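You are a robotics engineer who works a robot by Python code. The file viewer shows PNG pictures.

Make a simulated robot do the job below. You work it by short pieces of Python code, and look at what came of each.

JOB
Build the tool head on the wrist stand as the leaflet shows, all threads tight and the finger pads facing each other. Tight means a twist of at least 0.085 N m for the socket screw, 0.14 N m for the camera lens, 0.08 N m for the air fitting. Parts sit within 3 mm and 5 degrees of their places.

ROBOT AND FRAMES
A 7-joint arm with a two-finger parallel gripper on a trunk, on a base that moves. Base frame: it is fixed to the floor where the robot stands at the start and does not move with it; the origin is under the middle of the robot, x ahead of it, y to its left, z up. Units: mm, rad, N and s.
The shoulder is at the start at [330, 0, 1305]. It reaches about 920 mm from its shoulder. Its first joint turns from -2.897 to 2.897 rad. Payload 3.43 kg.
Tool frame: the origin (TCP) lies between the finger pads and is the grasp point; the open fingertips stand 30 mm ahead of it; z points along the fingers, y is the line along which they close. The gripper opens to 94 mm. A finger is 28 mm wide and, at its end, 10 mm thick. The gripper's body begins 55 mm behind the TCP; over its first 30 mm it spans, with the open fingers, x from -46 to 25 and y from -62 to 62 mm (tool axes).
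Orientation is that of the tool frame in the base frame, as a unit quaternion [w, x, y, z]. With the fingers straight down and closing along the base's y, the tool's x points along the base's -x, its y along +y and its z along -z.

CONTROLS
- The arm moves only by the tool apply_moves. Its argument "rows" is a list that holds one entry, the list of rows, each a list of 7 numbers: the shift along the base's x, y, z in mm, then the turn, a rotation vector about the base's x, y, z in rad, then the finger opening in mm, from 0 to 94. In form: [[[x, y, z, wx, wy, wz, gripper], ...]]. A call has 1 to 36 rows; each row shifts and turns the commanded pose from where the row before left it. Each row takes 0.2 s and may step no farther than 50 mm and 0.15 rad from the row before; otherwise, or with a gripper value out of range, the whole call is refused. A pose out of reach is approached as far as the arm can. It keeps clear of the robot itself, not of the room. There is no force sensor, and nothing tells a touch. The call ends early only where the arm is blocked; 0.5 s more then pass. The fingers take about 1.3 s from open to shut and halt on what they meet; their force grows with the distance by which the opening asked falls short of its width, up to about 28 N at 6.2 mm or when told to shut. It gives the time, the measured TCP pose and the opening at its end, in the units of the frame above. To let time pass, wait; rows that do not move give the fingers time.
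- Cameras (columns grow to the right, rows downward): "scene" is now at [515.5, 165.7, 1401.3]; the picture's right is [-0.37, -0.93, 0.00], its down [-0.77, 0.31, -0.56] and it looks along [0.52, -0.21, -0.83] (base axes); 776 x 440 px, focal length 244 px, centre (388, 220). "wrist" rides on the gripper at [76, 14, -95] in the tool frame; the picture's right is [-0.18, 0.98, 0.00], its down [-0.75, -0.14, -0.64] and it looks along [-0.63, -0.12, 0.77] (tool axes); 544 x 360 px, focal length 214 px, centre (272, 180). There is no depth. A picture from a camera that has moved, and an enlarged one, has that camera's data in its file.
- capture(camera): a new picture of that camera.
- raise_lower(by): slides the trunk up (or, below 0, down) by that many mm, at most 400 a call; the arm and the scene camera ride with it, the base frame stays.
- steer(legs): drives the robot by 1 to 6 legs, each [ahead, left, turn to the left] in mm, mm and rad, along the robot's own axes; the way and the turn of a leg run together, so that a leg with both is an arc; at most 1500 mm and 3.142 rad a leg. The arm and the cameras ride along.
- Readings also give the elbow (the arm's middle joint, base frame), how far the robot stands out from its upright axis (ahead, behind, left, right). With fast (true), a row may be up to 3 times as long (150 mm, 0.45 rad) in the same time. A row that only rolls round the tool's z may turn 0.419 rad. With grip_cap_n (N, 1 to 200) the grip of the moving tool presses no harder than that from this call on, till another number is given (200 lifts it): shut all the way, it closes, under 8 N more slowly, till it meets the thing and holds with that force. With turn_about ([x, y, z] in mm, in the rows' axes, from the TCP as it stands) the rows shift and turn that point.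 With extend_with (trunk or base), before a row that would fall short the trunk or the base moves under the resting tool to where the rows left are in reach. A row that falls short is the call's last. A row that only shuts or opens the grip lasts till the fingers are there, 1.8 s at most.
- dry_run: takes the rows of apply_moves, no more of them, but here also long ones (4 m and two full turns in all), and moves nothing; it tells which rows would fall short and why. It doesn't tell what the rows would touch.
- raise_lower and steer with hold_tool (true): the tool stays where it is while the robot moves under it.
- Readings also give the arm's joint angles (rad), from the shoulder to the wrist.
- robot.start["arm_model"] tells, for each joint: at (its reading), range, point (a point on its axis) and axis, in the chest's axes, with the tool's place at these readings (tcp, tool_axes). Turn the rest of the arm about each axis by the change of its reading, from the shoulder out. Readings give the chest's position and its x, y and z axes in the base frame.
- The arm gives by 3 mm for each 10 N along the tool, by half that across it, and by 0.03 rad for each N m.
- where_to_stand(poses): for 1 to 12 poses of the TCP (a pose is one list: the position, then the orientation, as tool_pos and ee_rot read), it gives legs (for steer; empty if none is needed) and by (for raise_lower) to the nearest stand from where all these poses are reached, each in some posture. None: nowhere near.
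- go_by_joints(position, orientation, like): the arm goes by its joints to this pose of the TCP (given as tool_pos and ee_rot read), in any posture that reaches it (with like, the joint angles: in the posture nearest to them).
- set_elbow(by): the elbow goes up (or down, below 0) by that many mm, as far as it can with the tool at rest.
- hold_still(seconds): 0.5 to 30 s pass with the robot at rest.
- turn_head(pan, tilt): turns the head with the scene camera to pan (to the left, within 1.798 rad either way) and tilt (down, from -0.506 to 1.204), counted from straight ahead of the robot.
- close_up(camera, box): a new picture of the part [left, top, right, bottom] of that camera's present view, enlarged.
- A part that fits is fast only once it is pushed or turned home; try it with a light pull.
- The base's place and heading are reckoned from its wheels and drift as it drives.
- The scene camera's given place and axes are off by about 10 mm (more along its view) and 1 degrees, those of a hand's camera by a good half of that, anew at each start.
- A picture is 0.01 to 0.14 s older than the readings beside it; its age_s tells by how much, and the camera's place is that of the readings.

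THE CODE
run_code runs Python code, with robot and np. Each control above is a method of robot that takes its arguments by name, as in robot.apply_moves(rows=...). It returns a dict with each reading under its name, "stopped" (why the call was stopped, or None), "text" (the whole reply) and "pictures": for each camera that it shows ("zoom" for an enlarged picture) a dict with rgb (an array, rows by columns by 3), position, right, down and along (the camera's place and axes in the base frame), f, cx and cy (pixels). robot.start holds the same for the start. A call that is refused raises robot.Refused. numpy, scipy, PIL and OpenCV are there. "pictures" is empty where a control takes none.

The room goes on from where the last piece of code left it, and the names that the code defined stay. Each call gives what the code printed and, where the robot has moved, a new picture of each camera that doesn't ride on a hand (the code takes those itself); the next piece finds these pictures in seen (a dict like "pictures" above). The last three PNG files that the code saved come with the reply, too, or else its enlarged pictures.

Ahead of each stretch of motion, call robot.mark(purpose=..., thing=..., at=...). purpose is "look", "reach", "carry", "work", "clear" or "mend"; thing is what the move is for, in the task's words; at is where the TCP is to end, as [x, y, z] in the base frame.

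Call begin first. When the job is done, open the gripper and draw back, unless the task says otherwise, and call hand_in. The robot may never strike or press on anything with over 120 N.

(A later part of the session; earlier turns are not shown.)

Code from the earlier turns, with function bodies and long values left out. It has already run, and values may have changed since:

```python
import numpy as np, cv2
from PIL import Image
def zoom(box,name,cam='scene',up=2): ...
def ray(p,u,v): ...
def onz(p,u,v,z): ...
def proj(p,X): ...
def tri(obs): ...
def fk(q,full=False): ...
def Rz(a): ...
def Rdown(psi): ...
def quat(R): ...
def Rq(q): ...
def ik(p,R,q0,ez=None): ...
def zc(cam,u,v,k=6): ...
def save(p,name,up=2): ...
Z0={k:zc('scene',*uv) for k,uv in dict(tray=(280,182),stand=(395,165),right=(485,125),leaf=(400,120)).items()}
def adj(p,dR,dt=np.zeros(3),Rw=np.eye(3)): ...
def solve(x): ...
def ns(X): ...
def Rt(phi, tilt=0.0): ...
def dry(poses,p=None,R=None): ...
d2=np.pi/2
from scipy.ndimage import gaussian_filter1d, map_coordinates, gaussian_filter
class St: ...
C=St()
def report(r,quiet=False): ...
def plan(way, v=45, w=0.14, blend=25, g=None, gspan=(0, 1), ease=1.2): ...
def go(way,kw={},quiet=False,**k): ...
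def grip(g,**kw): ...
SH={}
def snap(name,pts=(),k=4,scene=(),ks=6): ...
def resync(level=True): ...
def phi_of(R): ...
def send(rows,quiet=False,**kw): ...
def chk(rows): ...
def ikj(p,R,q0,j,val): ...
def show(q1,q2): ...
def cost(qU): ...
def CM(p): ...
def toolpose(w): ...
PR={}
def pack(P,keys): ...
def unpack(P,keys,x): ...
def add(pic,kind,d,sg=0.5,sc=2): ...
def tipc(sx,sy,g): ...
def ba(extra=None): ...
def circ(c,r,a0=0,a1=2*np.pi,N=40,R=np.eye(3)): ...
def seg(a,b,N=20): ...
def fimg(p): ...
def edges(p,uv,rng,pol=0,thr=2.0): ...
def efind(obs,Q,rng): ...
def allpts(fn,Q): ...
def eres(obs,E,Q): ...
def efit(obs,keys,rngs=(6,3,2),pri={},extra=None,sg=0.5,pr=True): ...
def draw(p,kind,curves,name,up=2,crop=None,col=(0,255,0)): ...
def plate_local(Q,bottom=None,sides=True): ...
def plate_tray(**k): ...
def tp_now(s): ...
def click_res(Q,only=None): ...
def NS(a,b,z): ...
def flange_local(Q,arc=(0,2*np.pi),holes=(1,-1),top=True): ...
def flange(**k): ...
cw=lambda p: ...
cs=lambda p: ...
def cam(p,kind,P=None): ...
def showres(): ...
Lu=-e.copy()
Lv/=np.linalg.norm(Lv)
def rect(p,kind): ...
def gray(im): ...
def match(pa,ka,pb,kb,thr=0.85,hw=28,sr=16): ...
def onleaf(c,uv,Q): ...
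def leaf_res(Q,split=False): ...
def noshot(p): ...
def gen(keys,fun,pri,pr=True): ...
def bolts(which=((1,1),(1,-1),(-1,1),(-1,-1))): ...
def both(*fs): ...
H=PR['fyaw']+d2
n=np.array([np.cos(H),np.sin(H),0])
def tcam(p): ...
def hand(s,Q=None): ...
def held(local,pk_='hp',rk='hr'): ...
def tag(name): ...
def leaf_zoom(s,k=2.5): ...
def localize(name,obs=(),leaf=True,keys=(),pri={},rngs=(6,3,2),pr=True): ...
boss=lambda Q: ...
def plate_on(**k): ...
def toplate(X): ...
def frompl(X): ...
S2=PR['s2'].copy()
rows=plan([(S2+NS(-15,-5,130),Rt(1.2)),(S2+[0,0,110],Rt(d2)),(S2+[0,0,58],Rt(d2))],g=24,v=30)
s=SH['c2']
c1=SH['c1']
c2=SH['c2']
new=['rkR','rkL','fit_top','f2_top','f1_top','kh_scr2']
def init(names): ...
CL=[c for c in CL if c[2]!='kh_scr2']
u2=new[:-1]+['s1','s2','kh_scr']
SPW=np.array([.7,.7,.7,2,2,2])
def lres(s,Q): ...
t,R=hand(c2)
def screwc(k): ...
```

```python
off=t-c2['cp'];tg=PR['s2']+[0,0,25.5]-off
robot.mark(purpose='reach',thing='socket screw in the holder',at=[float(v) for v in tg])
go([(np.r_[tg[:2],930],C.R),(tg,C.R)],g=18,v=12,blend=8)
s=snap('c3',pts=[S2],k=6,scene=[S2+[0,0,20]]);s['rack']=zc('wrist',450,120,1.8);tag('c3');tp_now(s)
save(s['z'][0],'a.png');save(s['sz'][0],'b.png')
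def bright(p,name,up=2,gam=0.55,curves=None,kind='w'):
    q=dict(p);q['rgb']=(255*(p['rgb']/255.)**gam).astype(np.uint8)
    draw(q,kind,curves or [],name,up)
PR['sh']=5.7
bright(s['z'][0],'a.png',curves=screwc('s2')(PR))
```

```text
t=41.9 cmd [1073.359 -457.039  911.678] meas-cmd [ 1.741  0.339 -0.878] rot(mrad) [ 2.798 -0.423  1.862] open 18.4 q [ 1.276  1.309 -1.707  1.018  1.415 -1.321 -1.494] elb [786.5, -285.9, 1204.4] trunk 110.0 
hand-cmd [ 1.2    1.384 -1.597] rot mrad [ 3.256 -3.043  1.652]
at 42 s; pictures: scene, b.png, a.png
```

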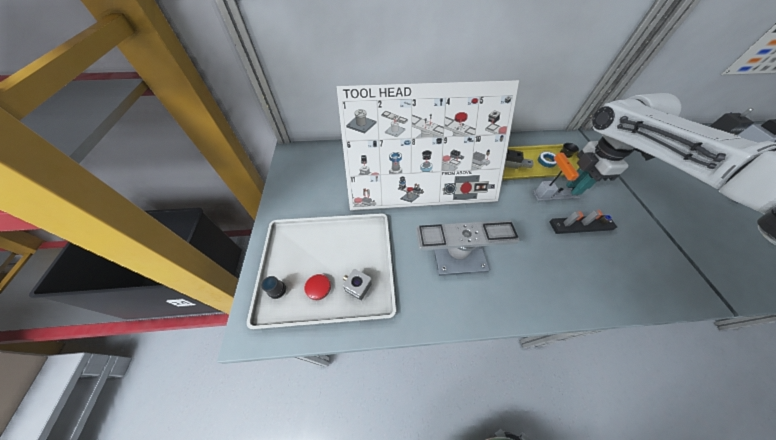

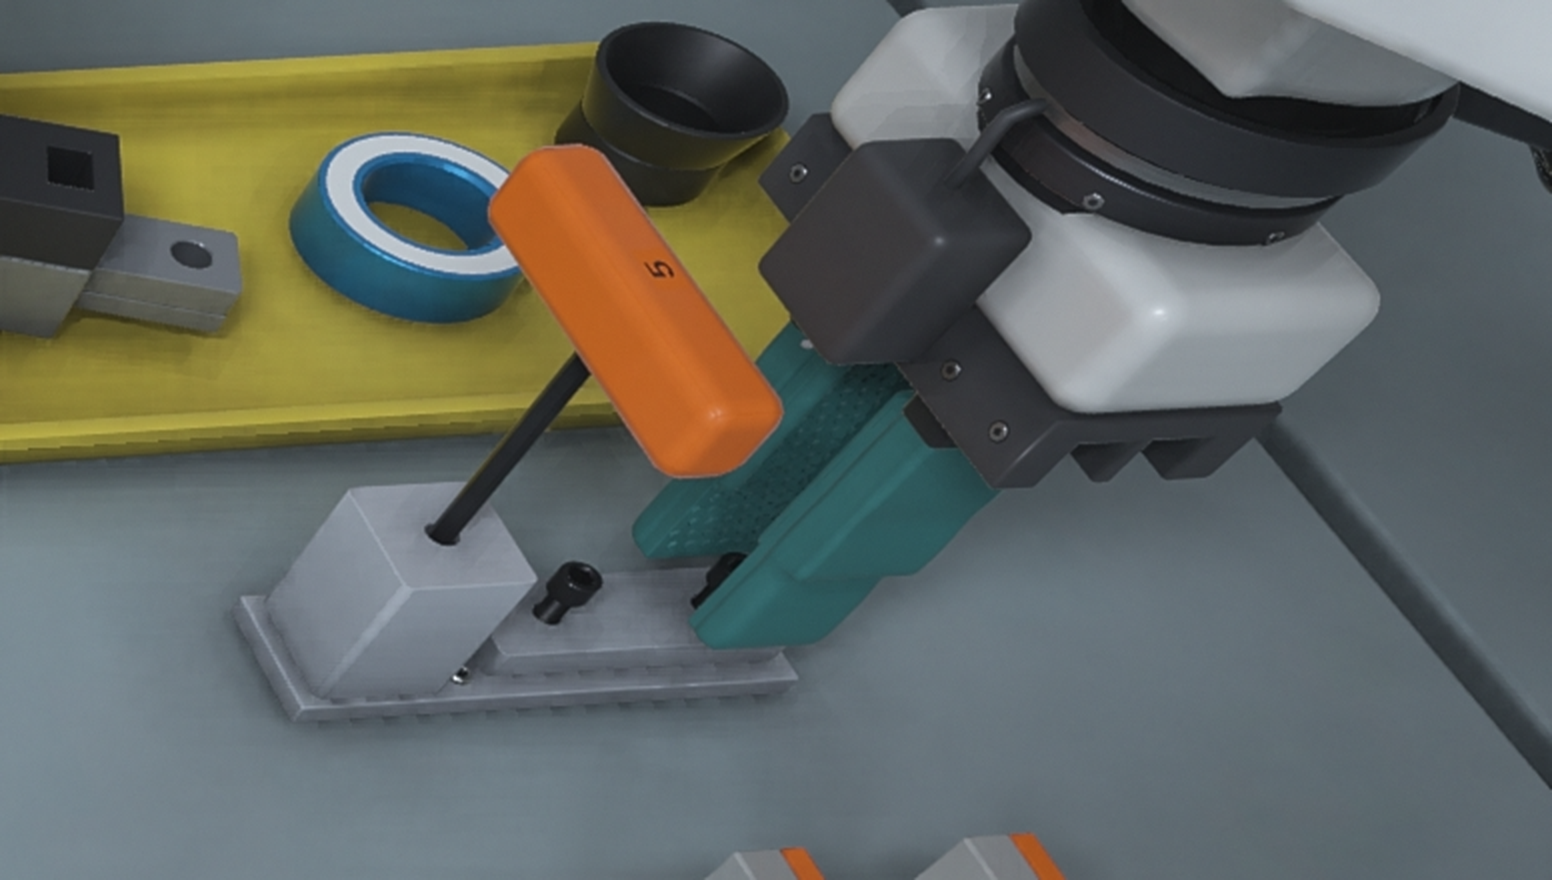

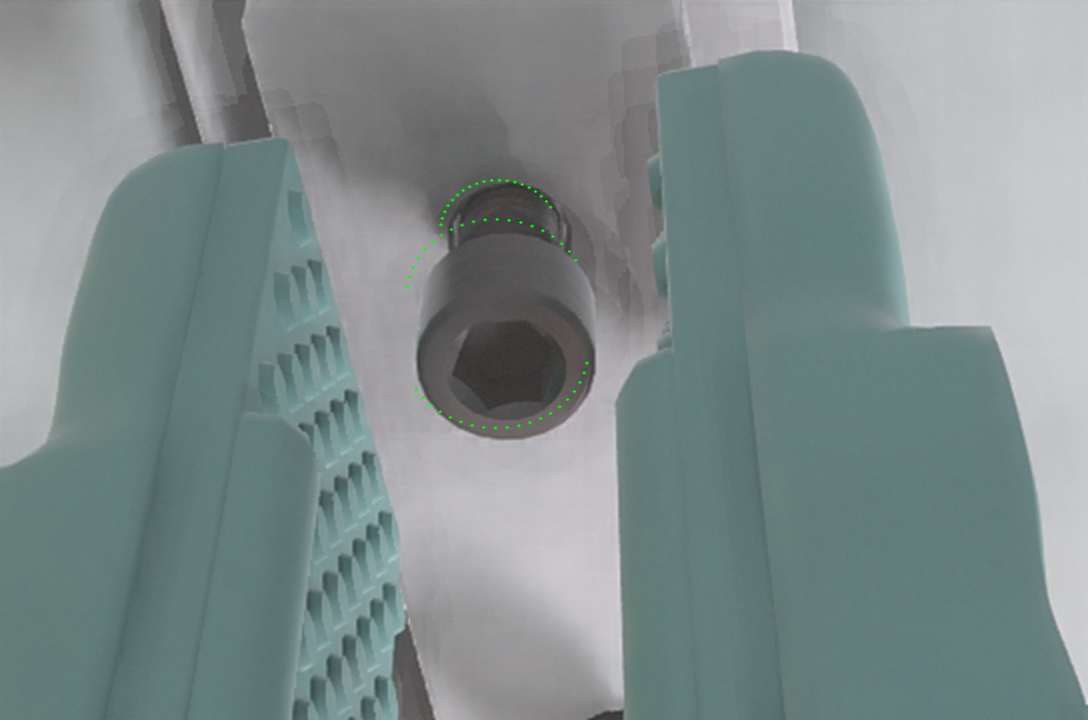

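```python
def intool(p,U,V,z,sc=2): return onz(cam(tcam(p),'w'),U/sc,V/sc,z)
X=intool(s['z'][0],508,369,25.2);print(X)
d=C.R@np.r_[X[:2],0];print(d)
send([list(d*0.9)+[0,0,0,14],[0,0,0,0,0,0,0]])
robot.mark(purpose='carry',thing='socket screw to the plate',at=[1051,-58,980])
go([(C.p+[0,0,28],C.R)],v=10)
s=snap('c4',pts=[(268,150)],k=6,scene=[C.p+[0,0,-35]]);tag('c4');tp_now(s)
bright(s['z'][0],'a.png');save(s['sz'][0],'b.png')
```

```text
[ 0.349 -0.523 25.2  ]
[ 0.396 -0.488 -0.   ]
t=42.8 cmd [1073.715 -457.478  911.678] meas-cmd [-0.315  0.678 -2.078] rot(mrad) [3.221 2.375 1.862] open 8.9 q [ 1.274  1.309 -1.705  1.012  1.417 -1.321 -1.497] elb [783.7, -289.7, 1201.3] trunk 110.0 
t=43.9 cmd [1073.715 -457.478  939.678] meas-cmd [ 0.285 -0.422 -1.978] rot(mrad) [ 2.798 -0.423  1.862] open 8.8 q [ 1.299  1.342 -1.682  1.066  1.424 -1.365 -1.475] elb [778.4, -292.9, 1215.9] trunk 110.0 
hand-cmd [ 1.269 -0.163 -2.59 ] rot mrad [ 1.573 -0.85   1.163]
at 44 s; pictures: scene, a.png, b.png
```

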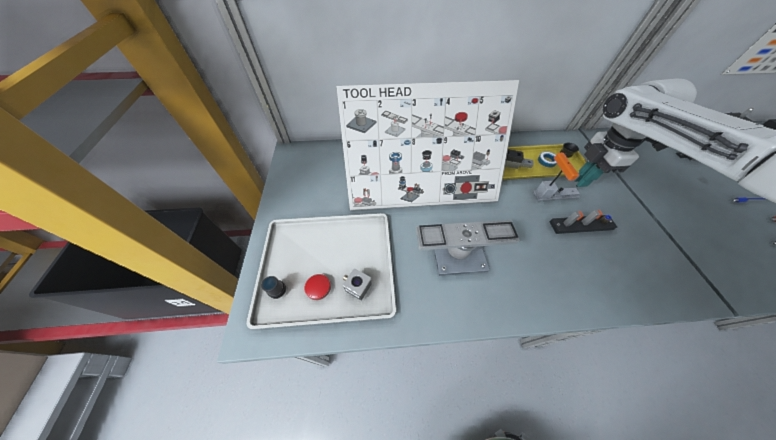

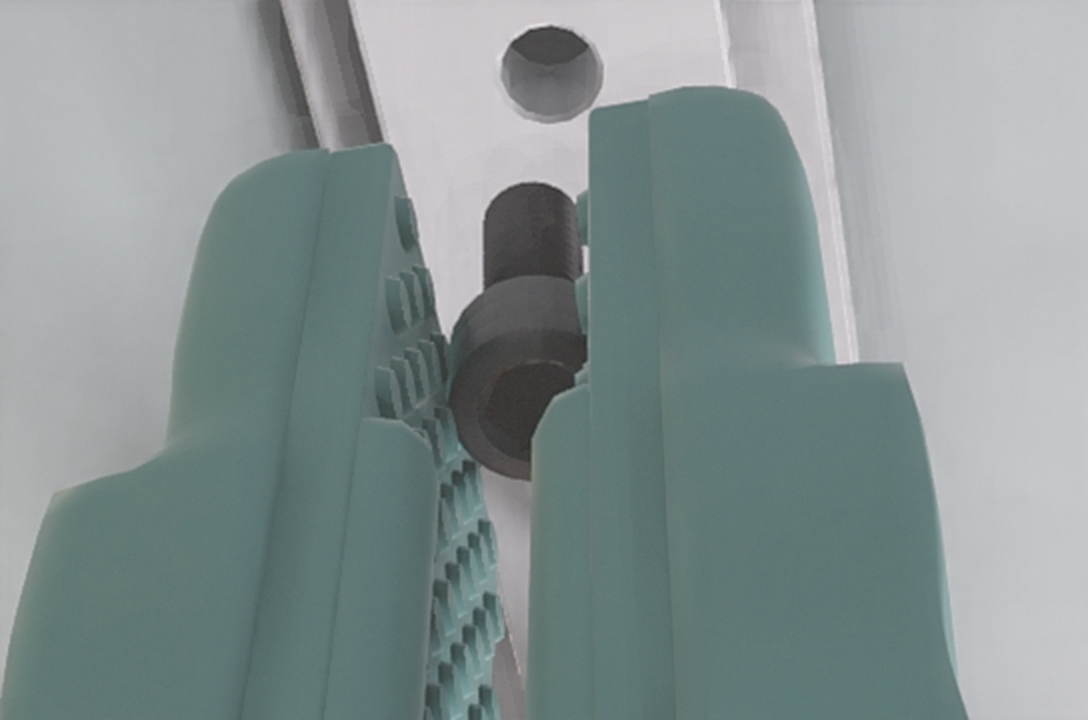

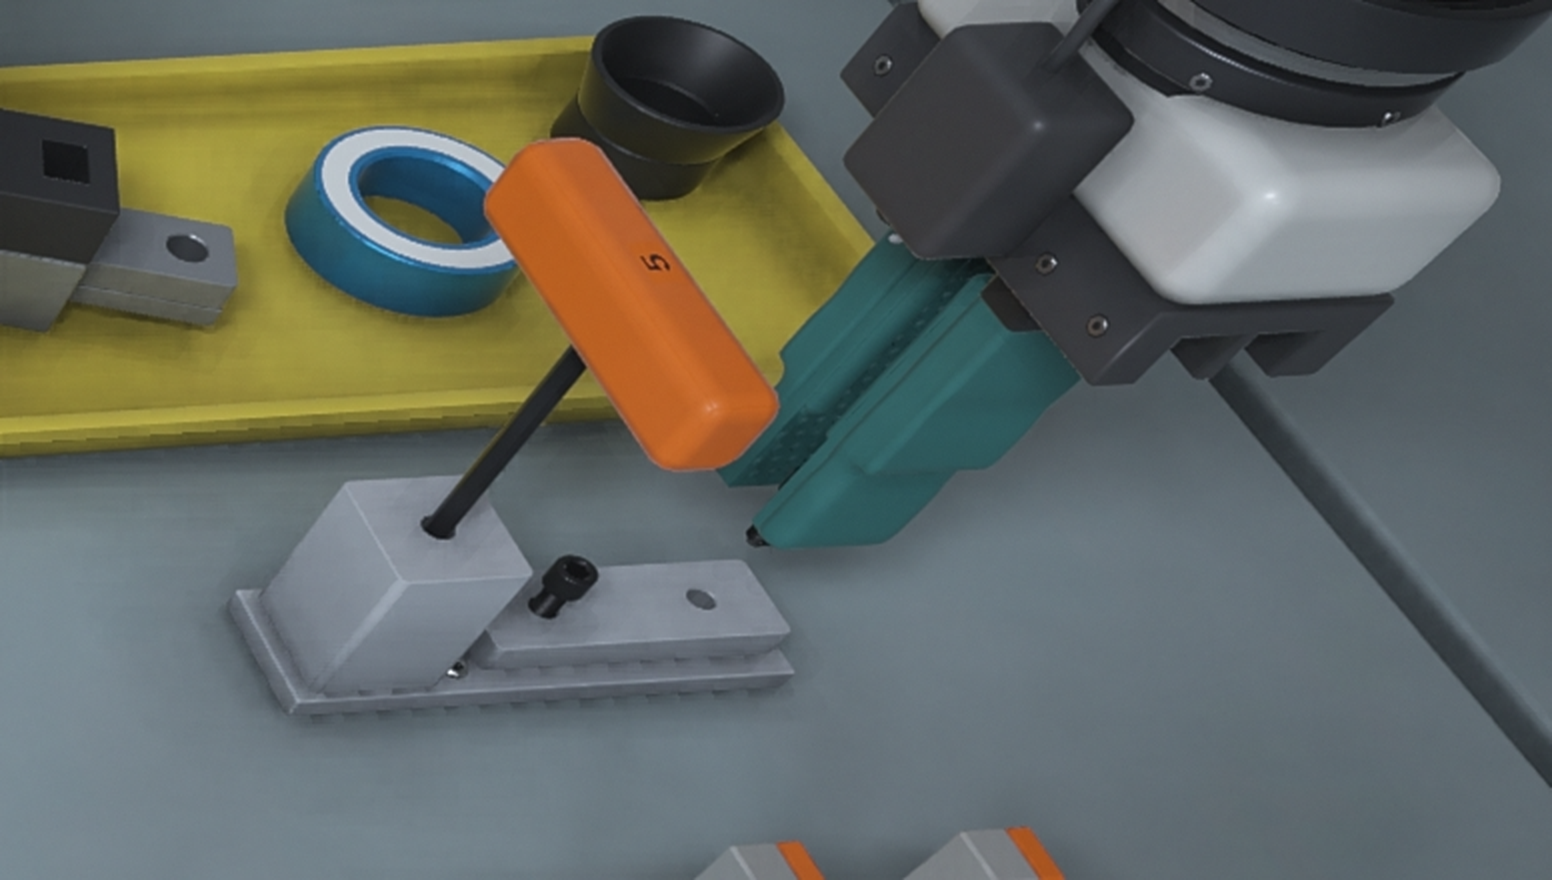

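```python
def camdir(p,kind,Q=None): return cam(p,kind,Q)['position']
def cyl(c0,c1,r,eye,N=12,sides=(1,-1),r1=None):
    c0=np.asarray(c0,float);c1=np.asarray(c1,float);a=(c1-c0)/np.linalg.norm(c1-c0);v=eye-c0;v=v-a*(v@a);D=np.linalg.norm(v);v/=D;w=np.cross(a,v)
    ca=r/D;sa=np.sqrt(1-ca*ca);r1=r if r1 is None else r1
    return [seg(c0+r*(ca*v+s*sa*w),c1+r1*(ca*v+s*sa*w),N) for s in sides]
def arc(c,a,r,eye,near=True,half=1.2,N=16,mid=0):
    a=np.asarray(a,float);a=a/np.linalg.norm(a);v=eye-c;v=v-a*(v@a);v/=np.linalg.norm(v);w=np.cross(a,v)
    if not near: v=-v;w=-w
    t=np.linspace(-half,half,N)[:,None]+mid;return c+r*(np.cos(t)*v+np.sin(t)*w)
EYE=cam(tcam(s['w']),'w')['position'];print(EYE)
PR.update(sp=np.array([0.,0,24.8]),stl=np.zeros(2),sL=21.)
def sax(Q): a=np.r_[Q['stl'],1];return a/np.linalg.norm(a)
def screw_held(Q):
    a=sax(Q);c=Q['sp']
    return [arc(c+0.5*a,a,5,EYE,False,0.55,10,mid=-0.6),arc(c+5.4*a,a,5,EYE,True,0.8,14,mid=-0.25),arc(c+(Q['sL']-0.6)*a,a,3,EYE,True,1.1,14)]+cyl(c+11*a,c+19*a,3,EYE,8,sides=(-1,))
p=tcam(s['z'][0]);bright(p,'a.png',curves=screw_held(PR))
efit([(p,'w',screw_held)],['sp','sL'],pri={'sp':(np.array([0,0,24.8]),np.array([3,3,.3]))},rngs=(8,4,3));bright(p,'b.png',curves=screw_held(PR))
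```

```text
[ 73.566  15.536 -92.7  ]
med|res| px [0.42] n [35]
   sp [-0.585 -0.615 24.797] +- [0.174 0.057 0.299]
   sL 20.5411 +- 0.1053
at 44 s; pictures: a.png, b.png
```

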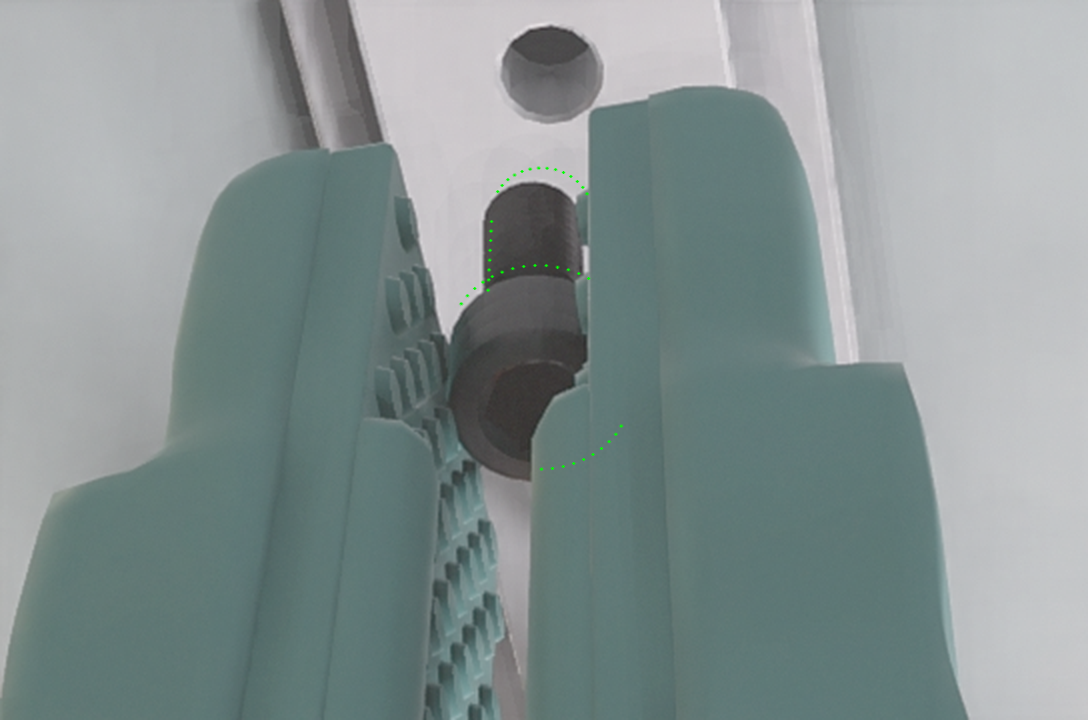

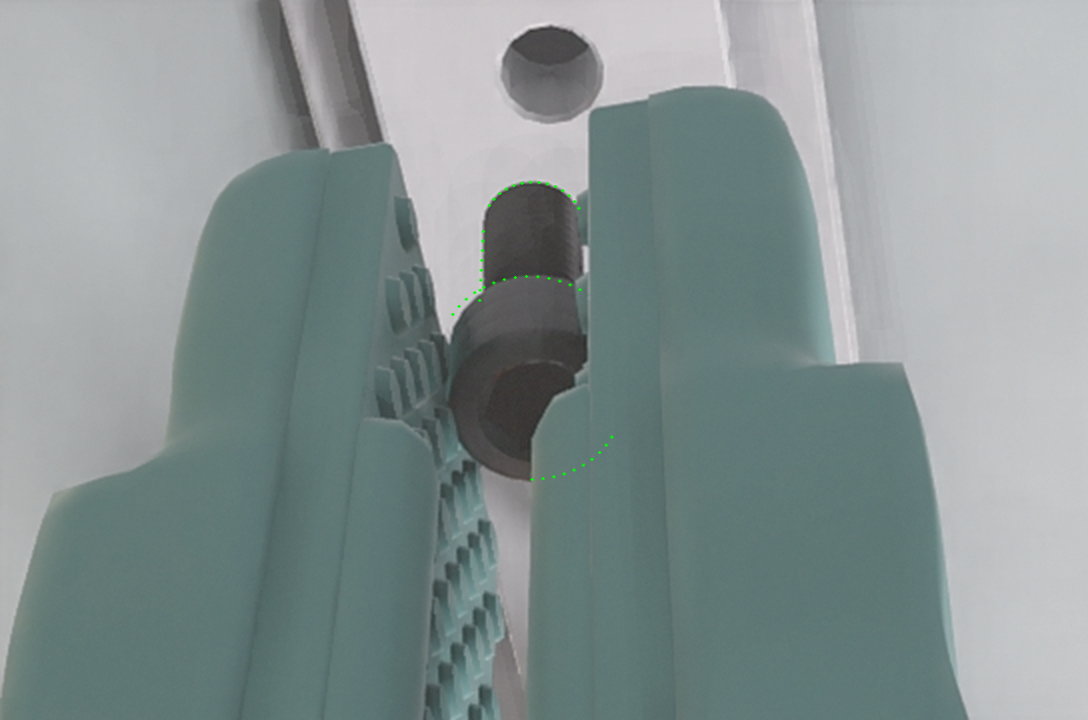

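```python
HF=PR['fc']+19*n+[0,0,12];HN=PR['fc']-19*n+[0,0,12]
robot.mark(purpose='carry',thing='socket screw to the far hole of the plate',at=[float(v) for v in HF+[0,0,35]])
rows=plan([(C.p+NS(-10,-5,75),C.R),(NS(1075,-60,1050),Rt(1.8)),(NS(1030,180,1040),Rt(2.4)),(HF+[0,0,62],Rt(2.5))],v=42)
t=chk(rows);print(t)
if t.startswith('every'):
    send(rows)
    s=snap('c5',pts=[(268,135)],k=4,scene=[HF+[0,0,10]]);s['tip']=zc('wrist',268,150,6);tag('c5');tp_now(s)
    save(s['w'],'a.png');bright(s['z'][0],'b.png',gam=.7,curves=plate_on()(PR));save(s['sz'][0],'c.png')
```

```text
every row is in reach
t=47.2 cmd [1051.085  -57.862 1006.591] meas-cmd [ 0.315  1.962 -0.191] rot(mrad) [-1.782  0.907 -0.846] open 8.8 q [ 1.241  1.412 -1.77   2.272  1.319 -1.527 -1.145] elb [799.9, -290.4, 1235.0] trunk 110.0 
hand-cmd [ 1.592  1.778 -1.583] rot mrad [-0.904  0.89  -1.497]
at 47 s; pictures: scene, a.png, b.png, c.png
```

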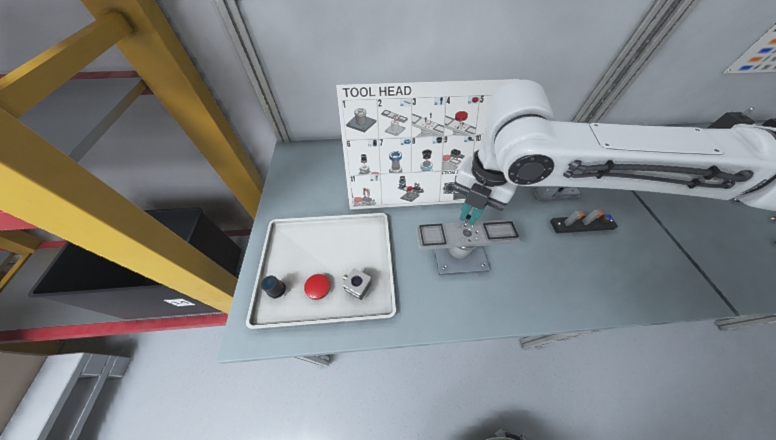

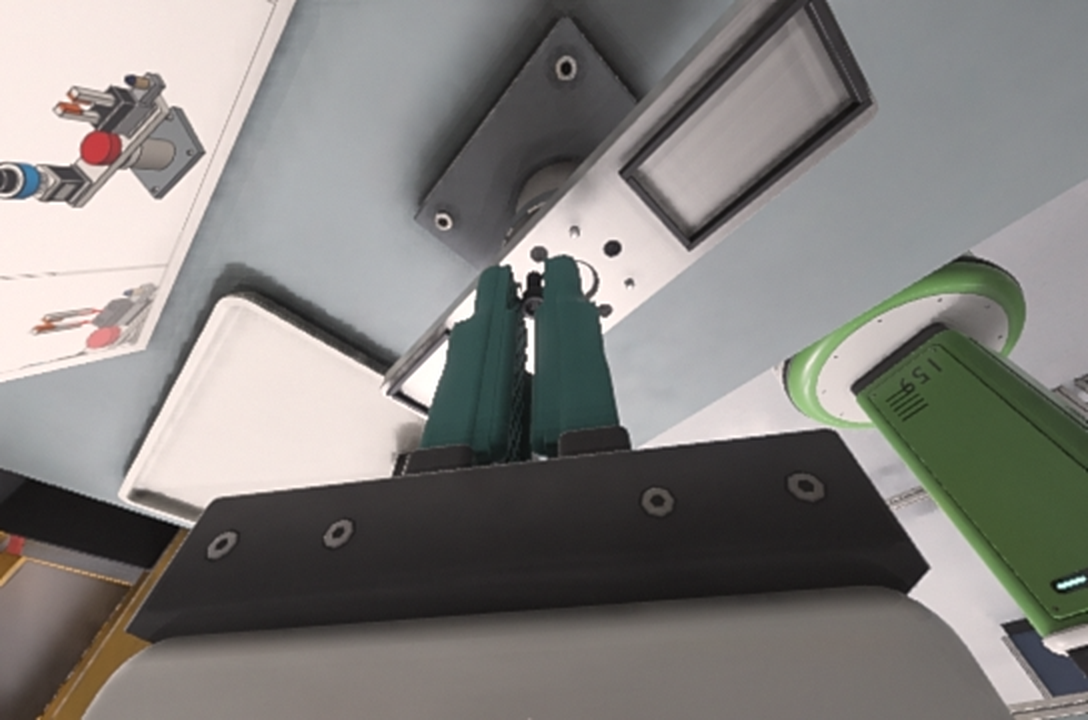

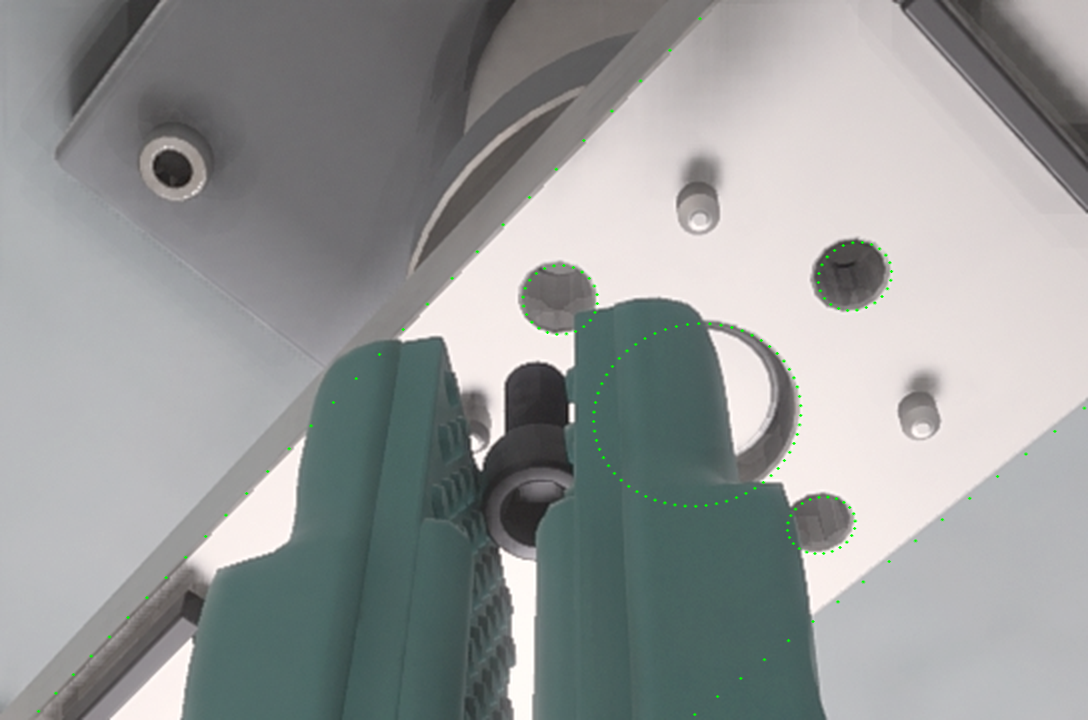

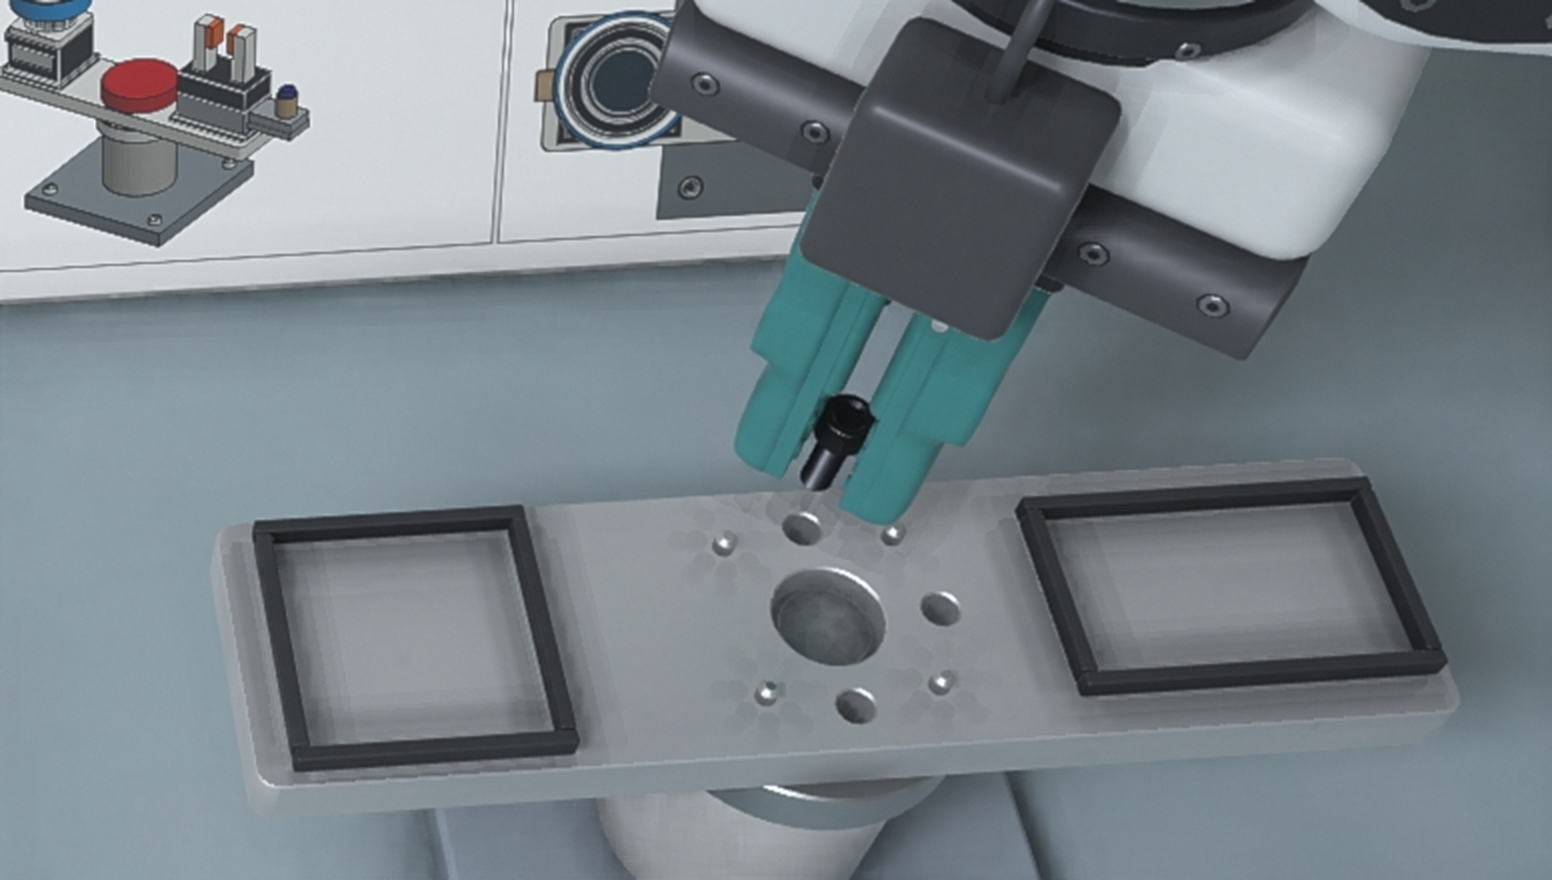

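```python
MK={}
def fmask(p):
    k=id(p['rgb'])
    if k not in MK:
        im=gaussian_filter(p['rgb'].astype(float),(1,1,0))+2;R_,G_,B_=im[...,0],im[...,1],im[...,2]
        m=((R_<0.74*G_)&(B_<1.12*G_)&(B_>0.8*G_)&(G_>25)).astype(np.uint8);m=cv2.morphologyEx(m,cv2.MORPH_OPEN,np.ones((3,3),np.uint8));m=cv2.dilate(m,np.ones((7,7),np.uint8))
        if m.shape[1]==544:
            vv,uu=np.mgrid[:360,:544];u0=(uu-p['cx'])/p['f']*213.5+272;v0=(vv-p['cy'])/p['f']*213.5+180
            m|=((v0>246-(u0-108)*0.109)&(u0>60)&(u0<470)).astype(np.uint8)
        MK[k]=(p['rgb'],m)
    return MK[k][1]
edges0=edges
def edges(p,uv,rng,pol=0,thr=2.0):
    tg,Nn,ok=edges0(p,uv,rng,pol,thr);m=fmask(p);h,w=m.shape
    for a in (uv,tg): ok&=m[np.clip(a[:,1].astype(int),0,h-1),np.clip(a[:,0].astype(int),0,w-1)]==0
    return tg,Nn,ok
def plate_holes(Q): return [c@Rz(Q['pyaw2']).T+Q['pc2'] for c in [circ([0,0,0],10.6,N=60),circ([0,19,0],3.65,N=24),circ([0,-19,0],3.65,N=24),circ([21,0,0],3.55,N=24)]]
s=SH['c5'];s['bolt']=zc('wrist',270,60,3);tag('c5')
t,R=localize('c5',[(s['z'][0],'w',both(plate_holes,bolts([(-1,1)]))),(s['bolt'],'w',bolts([(1,1),(-1,1)]))])
efit([(s['z'][0],'w',plate_holes),(s['sz'][0],'s',plate_holes),(SH['c0']['z'][0],'w',plate_holes),(SH['c0']['sz'][0],'s',plate_holes),(c1['splate'],'s',plate_holes)],['pc2','pyaw2'],rngs=(3,2));print(PR['pc2']-PR['fc'],PR['pyaw2']-PR['fyaw'])
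def toworld(fn,s): 
    def f(Q):
        t,R=hand(s,Q);return [c@R.T+t for c in fn(Q)]
    return f
def screw_any(eye):
    def f(Q):
        a=sax(Q);c=Q['sp']
        return [arc(c+0.5*a,a,5,eye,False,0.9,10),arc(c+5.4*a,a,5,eye,True,0.8,14),arc(c+(Q['sL']-0.6)*a,a,3,eye,True,1.1,14)]+cyl(c+11*a,c+19*a,3,eye,8)
    return f
eyes=R.T@(cam(s['sz'][0],'s')['position']-t)
fs=toworld(screw_any(eyes),s)
bright(s['sz'][0],'a.png',up=4,curves=fs(PR)+plate_holes(PR),kind='s',gam=.7);Image.open('a.png').crop((1350,650,2050,1500)).save('a.png')
efit([(tcam(s['tip']),'w',screw_any(EYE)),(s['sz'][0],'s',fs)],['sp','sL','stl'],pri={'stl':(np.zeros(2),0.03)},rngs=(5,3,2))
bright(s['sz'][0],'b.png',up=4,curves=fs(PR)+plate_holes(PR),kind='s',gam=.7);Image.open('b.png').crop((1350,650,2050,1500)).save('b.png')
bright(tcam(s['tip']),'c.png',curves=screw_any(EYE)(PR),gam=.7)
tipT=PR['sp']+PR['sL']*sax(PR);print('tip tool',tipT,'tip-hole',t+R@tipT-HF)
```

```text
med|res| px [0.44, 0.43] n [100, 32]
   d_c5 [-0.562 -0.035  1.313 -2.456 -2.705  0.063] +- [0.266 0.195 0.16  0.992 1.16  0.417]
leaf pts 33 d [-0.562 -0.035  1.313 -2.456 -2.705  0.063] hand [1052.368  -56.356 1006.061] hand-cmd [ 1.283  1.506 -0.53 ] rot [-3.358 -1.818 -1.436]
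med|res| px [0.35, 0.61, 0.93, 0.54, 0.51] n [85, 132, 131, 132, 132]
   pc2 [1033.31   -51.754  944.777] +- [0.022 0.019 0.034]
   pyaw2 -1.8729 +- 0.0013
[ 0.376  0.492 12.186] -0.0020359715613074147
med|res| px [0.3, 0.13] n [40, 35]
   sp [-0.264  0.071 24.194] +- [0.049 0.08  0.07 ]
   sL 20.6068 +- 0.1174
   stl [-0.003 -0.032] +- [0.004 0.005]
tip tool [-0.333 -0.59  44.79 ] tip-hole [ 1.646  1.972 16.676]
at 47 s; pictures: a.png, b.png, c.png
```

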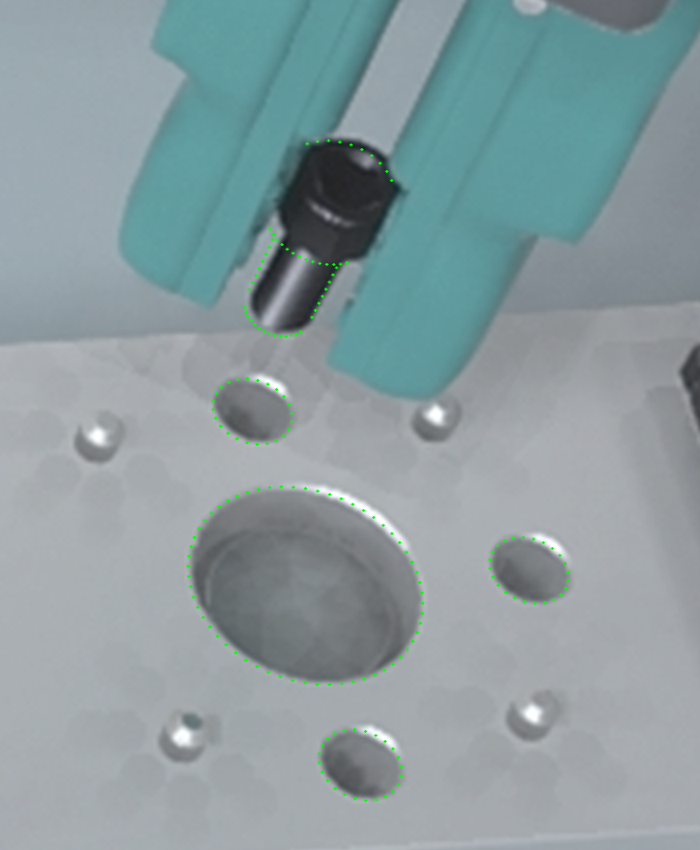

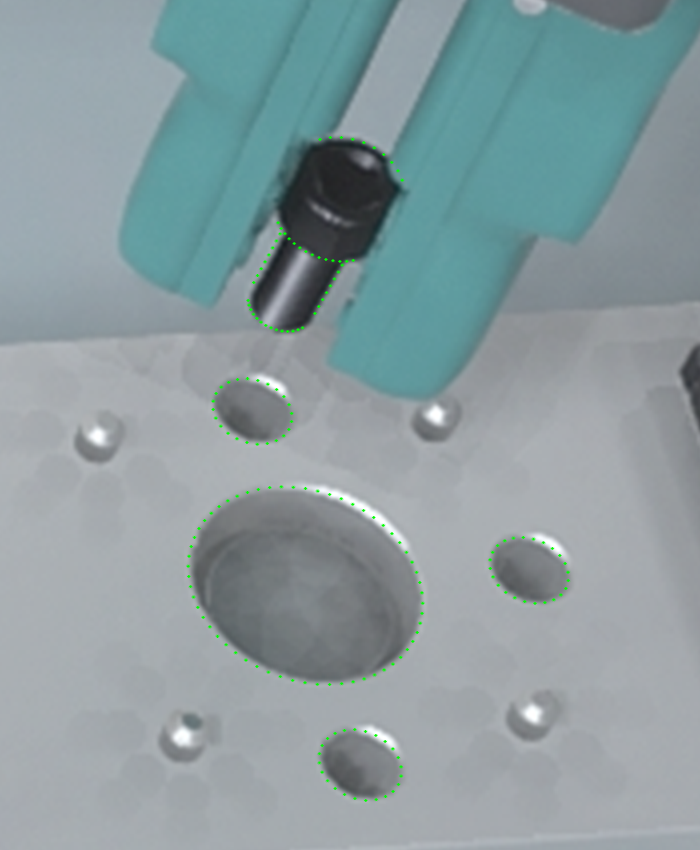

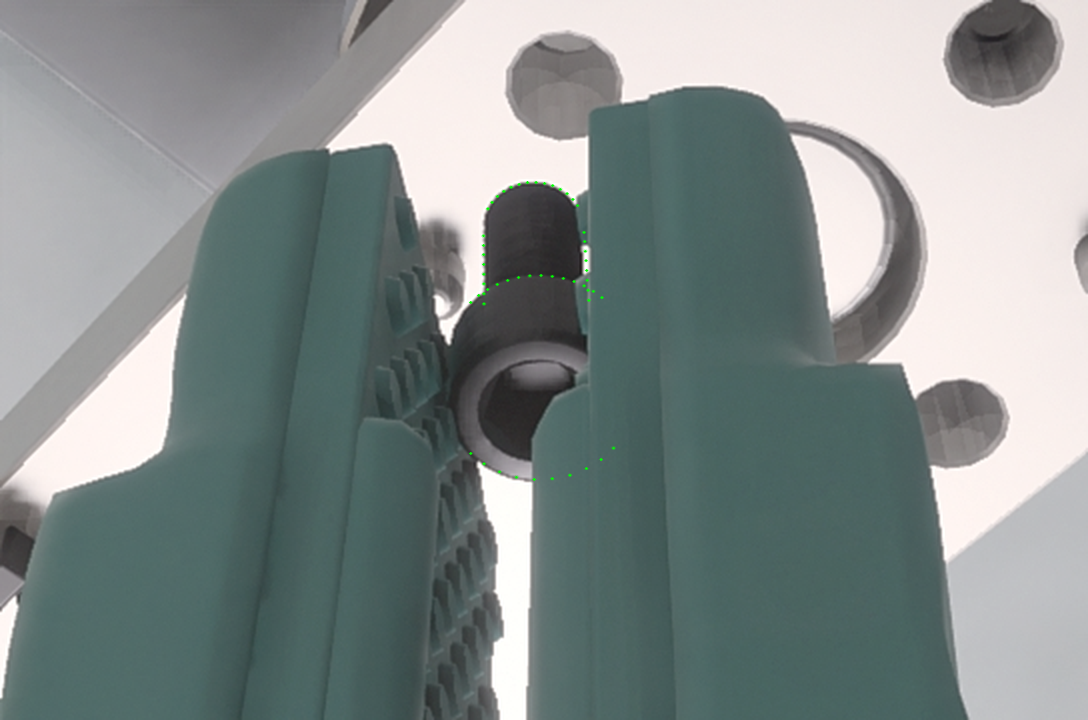

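```python
tipT=np.array([-0.33,-0.52,44.8]);HF=(PR['fc']+PR['pc2'])/2+19*n;HF[2]=944.7;HN=HF-38*n
off=t-s['cp'];R1=Rt(4.2);tg=HF+[0,0,2.3]-R1@tipT-off
rows=plan([(tg,R1)],w=0.145);tt=chk(rows);print(tt)
def look(name,scene=True):
    s=snap(name,pts=[(268,140)],k=3.5,scene=[PR['fc']+[0,0,20]] if scene else []);s['tip']=zc('wrist',268,150,6);s['bolt']=zc('wrist',272,62,2);tag(name);return s
if tt.startswith('every'):
    send(rows);s=look('c6')
    t,R=localize('c6',[(s['z'][0],'w',plate_holes)]);print('tip-hole',t+R@tipT-HF)
    bright(s['z'][0],'a.png',gam=.7,curves=plate_holes(PR));save(s['w'],'b.png');save(s['sz'][0],'c.png')
```

```text
every row is in reach
t=50.6 cmd [1050.587  -59.273  992.33 ] meas-cmd [-0.487 -0.327 -1.83 ] rot(mrad) [-1.48   3.715 -4.76 ] open 8.8 q [ 1.213  1.534 -1.895  2.257  1.335 -1.349 -2.819] elb [811.4, -292.2, 1276.6] trunk 110.0 
med|res| px [0.31] n [51]
   d_c6 [ 1.095 -1.059 -0.329 -0.05  -0.014 -0.34 ] +- [0.35  0.212 0.222 1.309 1.602 0.803]
leaf pts 17 d [ 1.095 -1.059 -0.329 -0.049 -0.014 -0.34 ] hand [1052.269  -58.517  990.565] hand-cmd [ 1.682  0.756 -1.764] rot [-1.047  4.719 -5.986]
tip-hole [ 0.188 -0.793  1.066]
at 51 s; pictures: scene, a.png, b.png, c.png
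```

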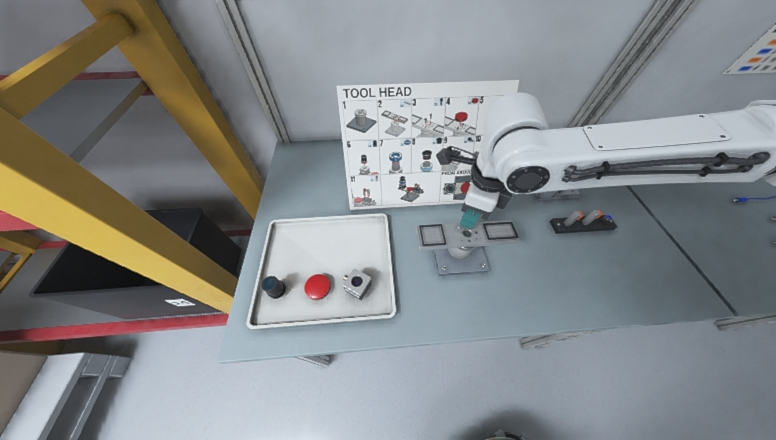

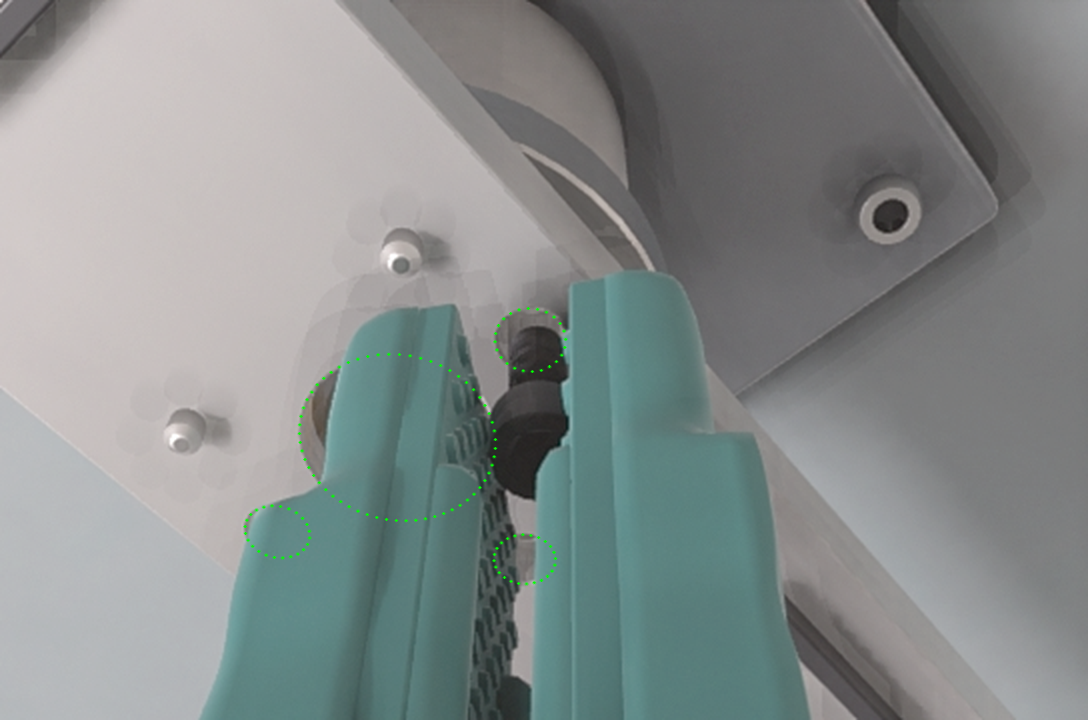

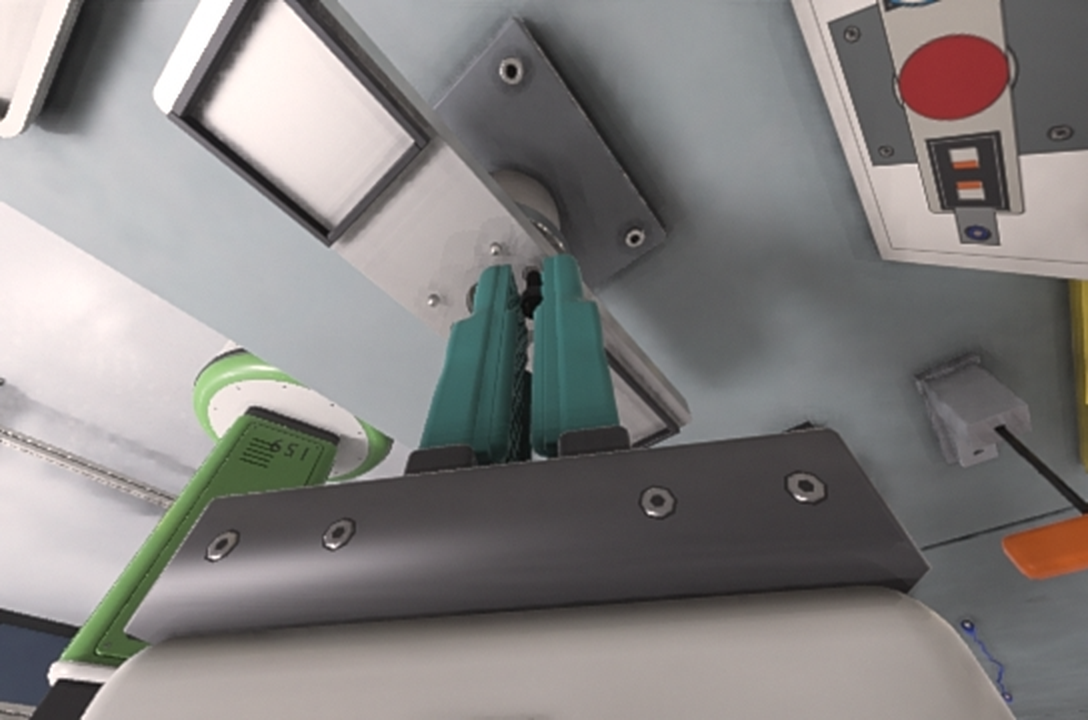

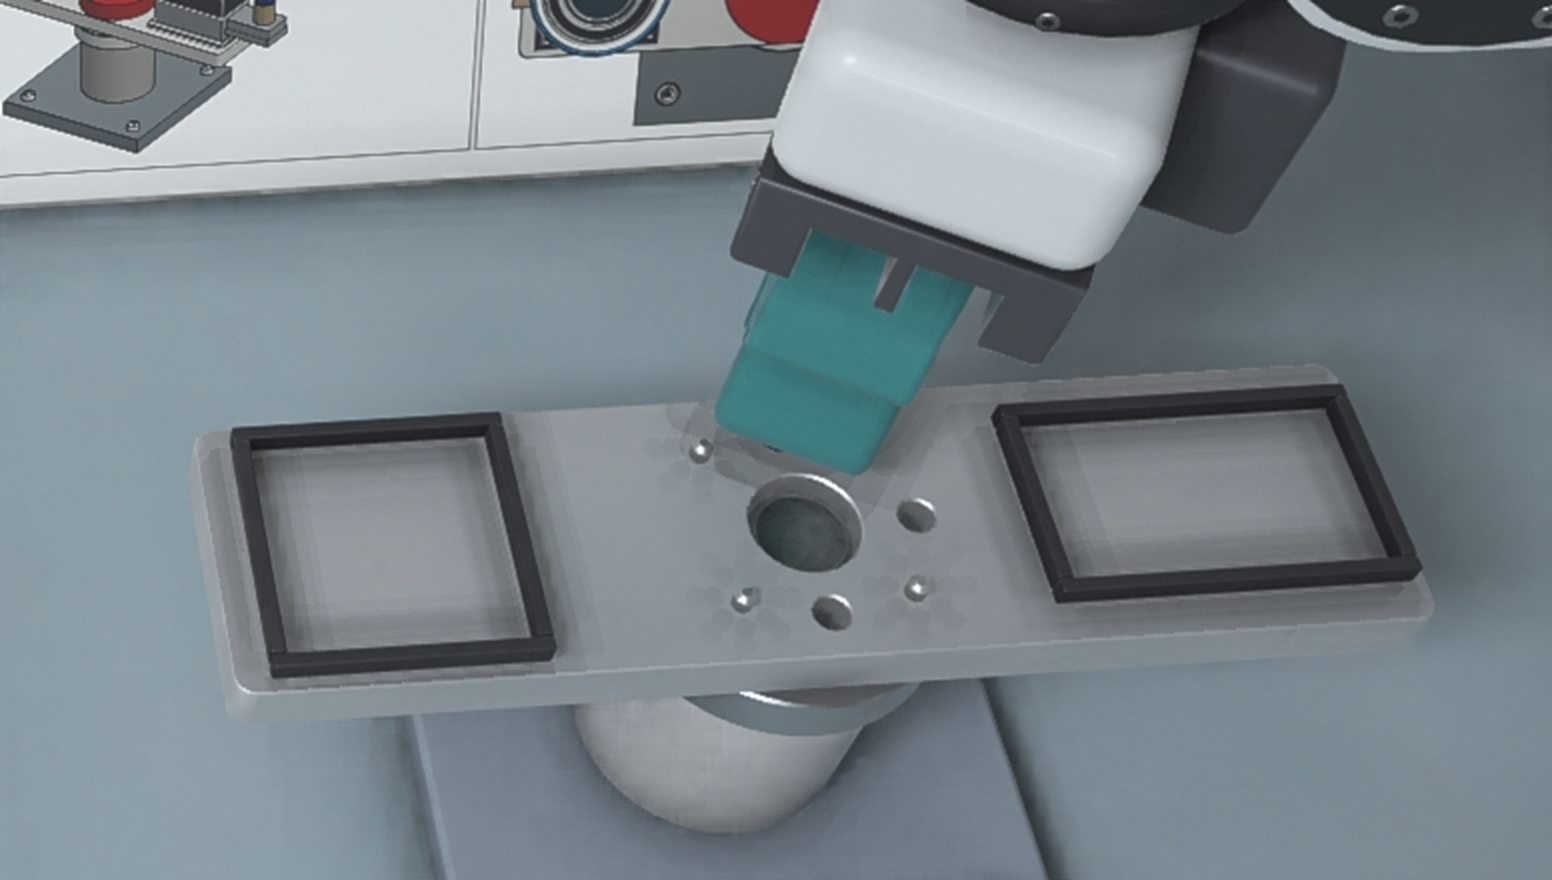

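```python
def loc(name,extra=[]):
    s=SH[name];t,R=localize(name,[(s['z'][0],'w',plate_holes),(s['bolt'],'w',bolts())]+extra,pr=False);return t,R
t,R=loc('c6');er=t+R@tipT-HF;print(er)
bright(s['bolt'],'c.png',gam=.7,curves=bolts()(PR))
send([[-er[0],-er[1],0.3,0,-0.003,0,0],[0,0,-1.5,0,0,0,0],[0,0,-3,0,0,0,0],[0,0,-3,0,0,0,0],[0,0,-3,0,0,0,0],[0,0,-2.5,0,0,0,0]])
s=look('c7');t,R=loc('c7');print('tip-hole',t+R@tipT-HF)
bright(s['tip'],'a.png',gam=.6,curves=plate_holes(PR)+toworld(screw_any(EYE),s)(PR));save(s['sz'][0],'b.png')
```

```text
leaf pts 17 d [ 1.044 -0.938 -0.475 -0.992  0.161  0.157] hand [1052.222  -58.518  990.47 ] hand-cmd [ 1.635  0.755 -1.86 ] rot [-1.992  4.892 -5.491]
[ 0.132 -0.836  0.97 ]
t=52.0 cmd [1050.454  -58.437  979.63 ] meas-cmd [-0.854  0.937  0.57 ] rot(mrad) [-2.242 -2.198  4.149] open 8.9 q [ 1.211  1.517 -1.92   2.253  1.297 -1.339 -2.82 ] elb [808.0, -286.7, 1271.3] trunk 110.0 
leaf pts 17 d [ 1.001 -0.405 -0.355 -0.66  -0.738 -0.848] hand [1051.52   -57.16   980.548] hand-cmd [1.066 1.276 0.919] rot [-2.194 -0.635  4.761]
tip-hole [-0.188  0.508 -8.956]
at 52 s; pictures: scene, c.png, a.png, b.png
```

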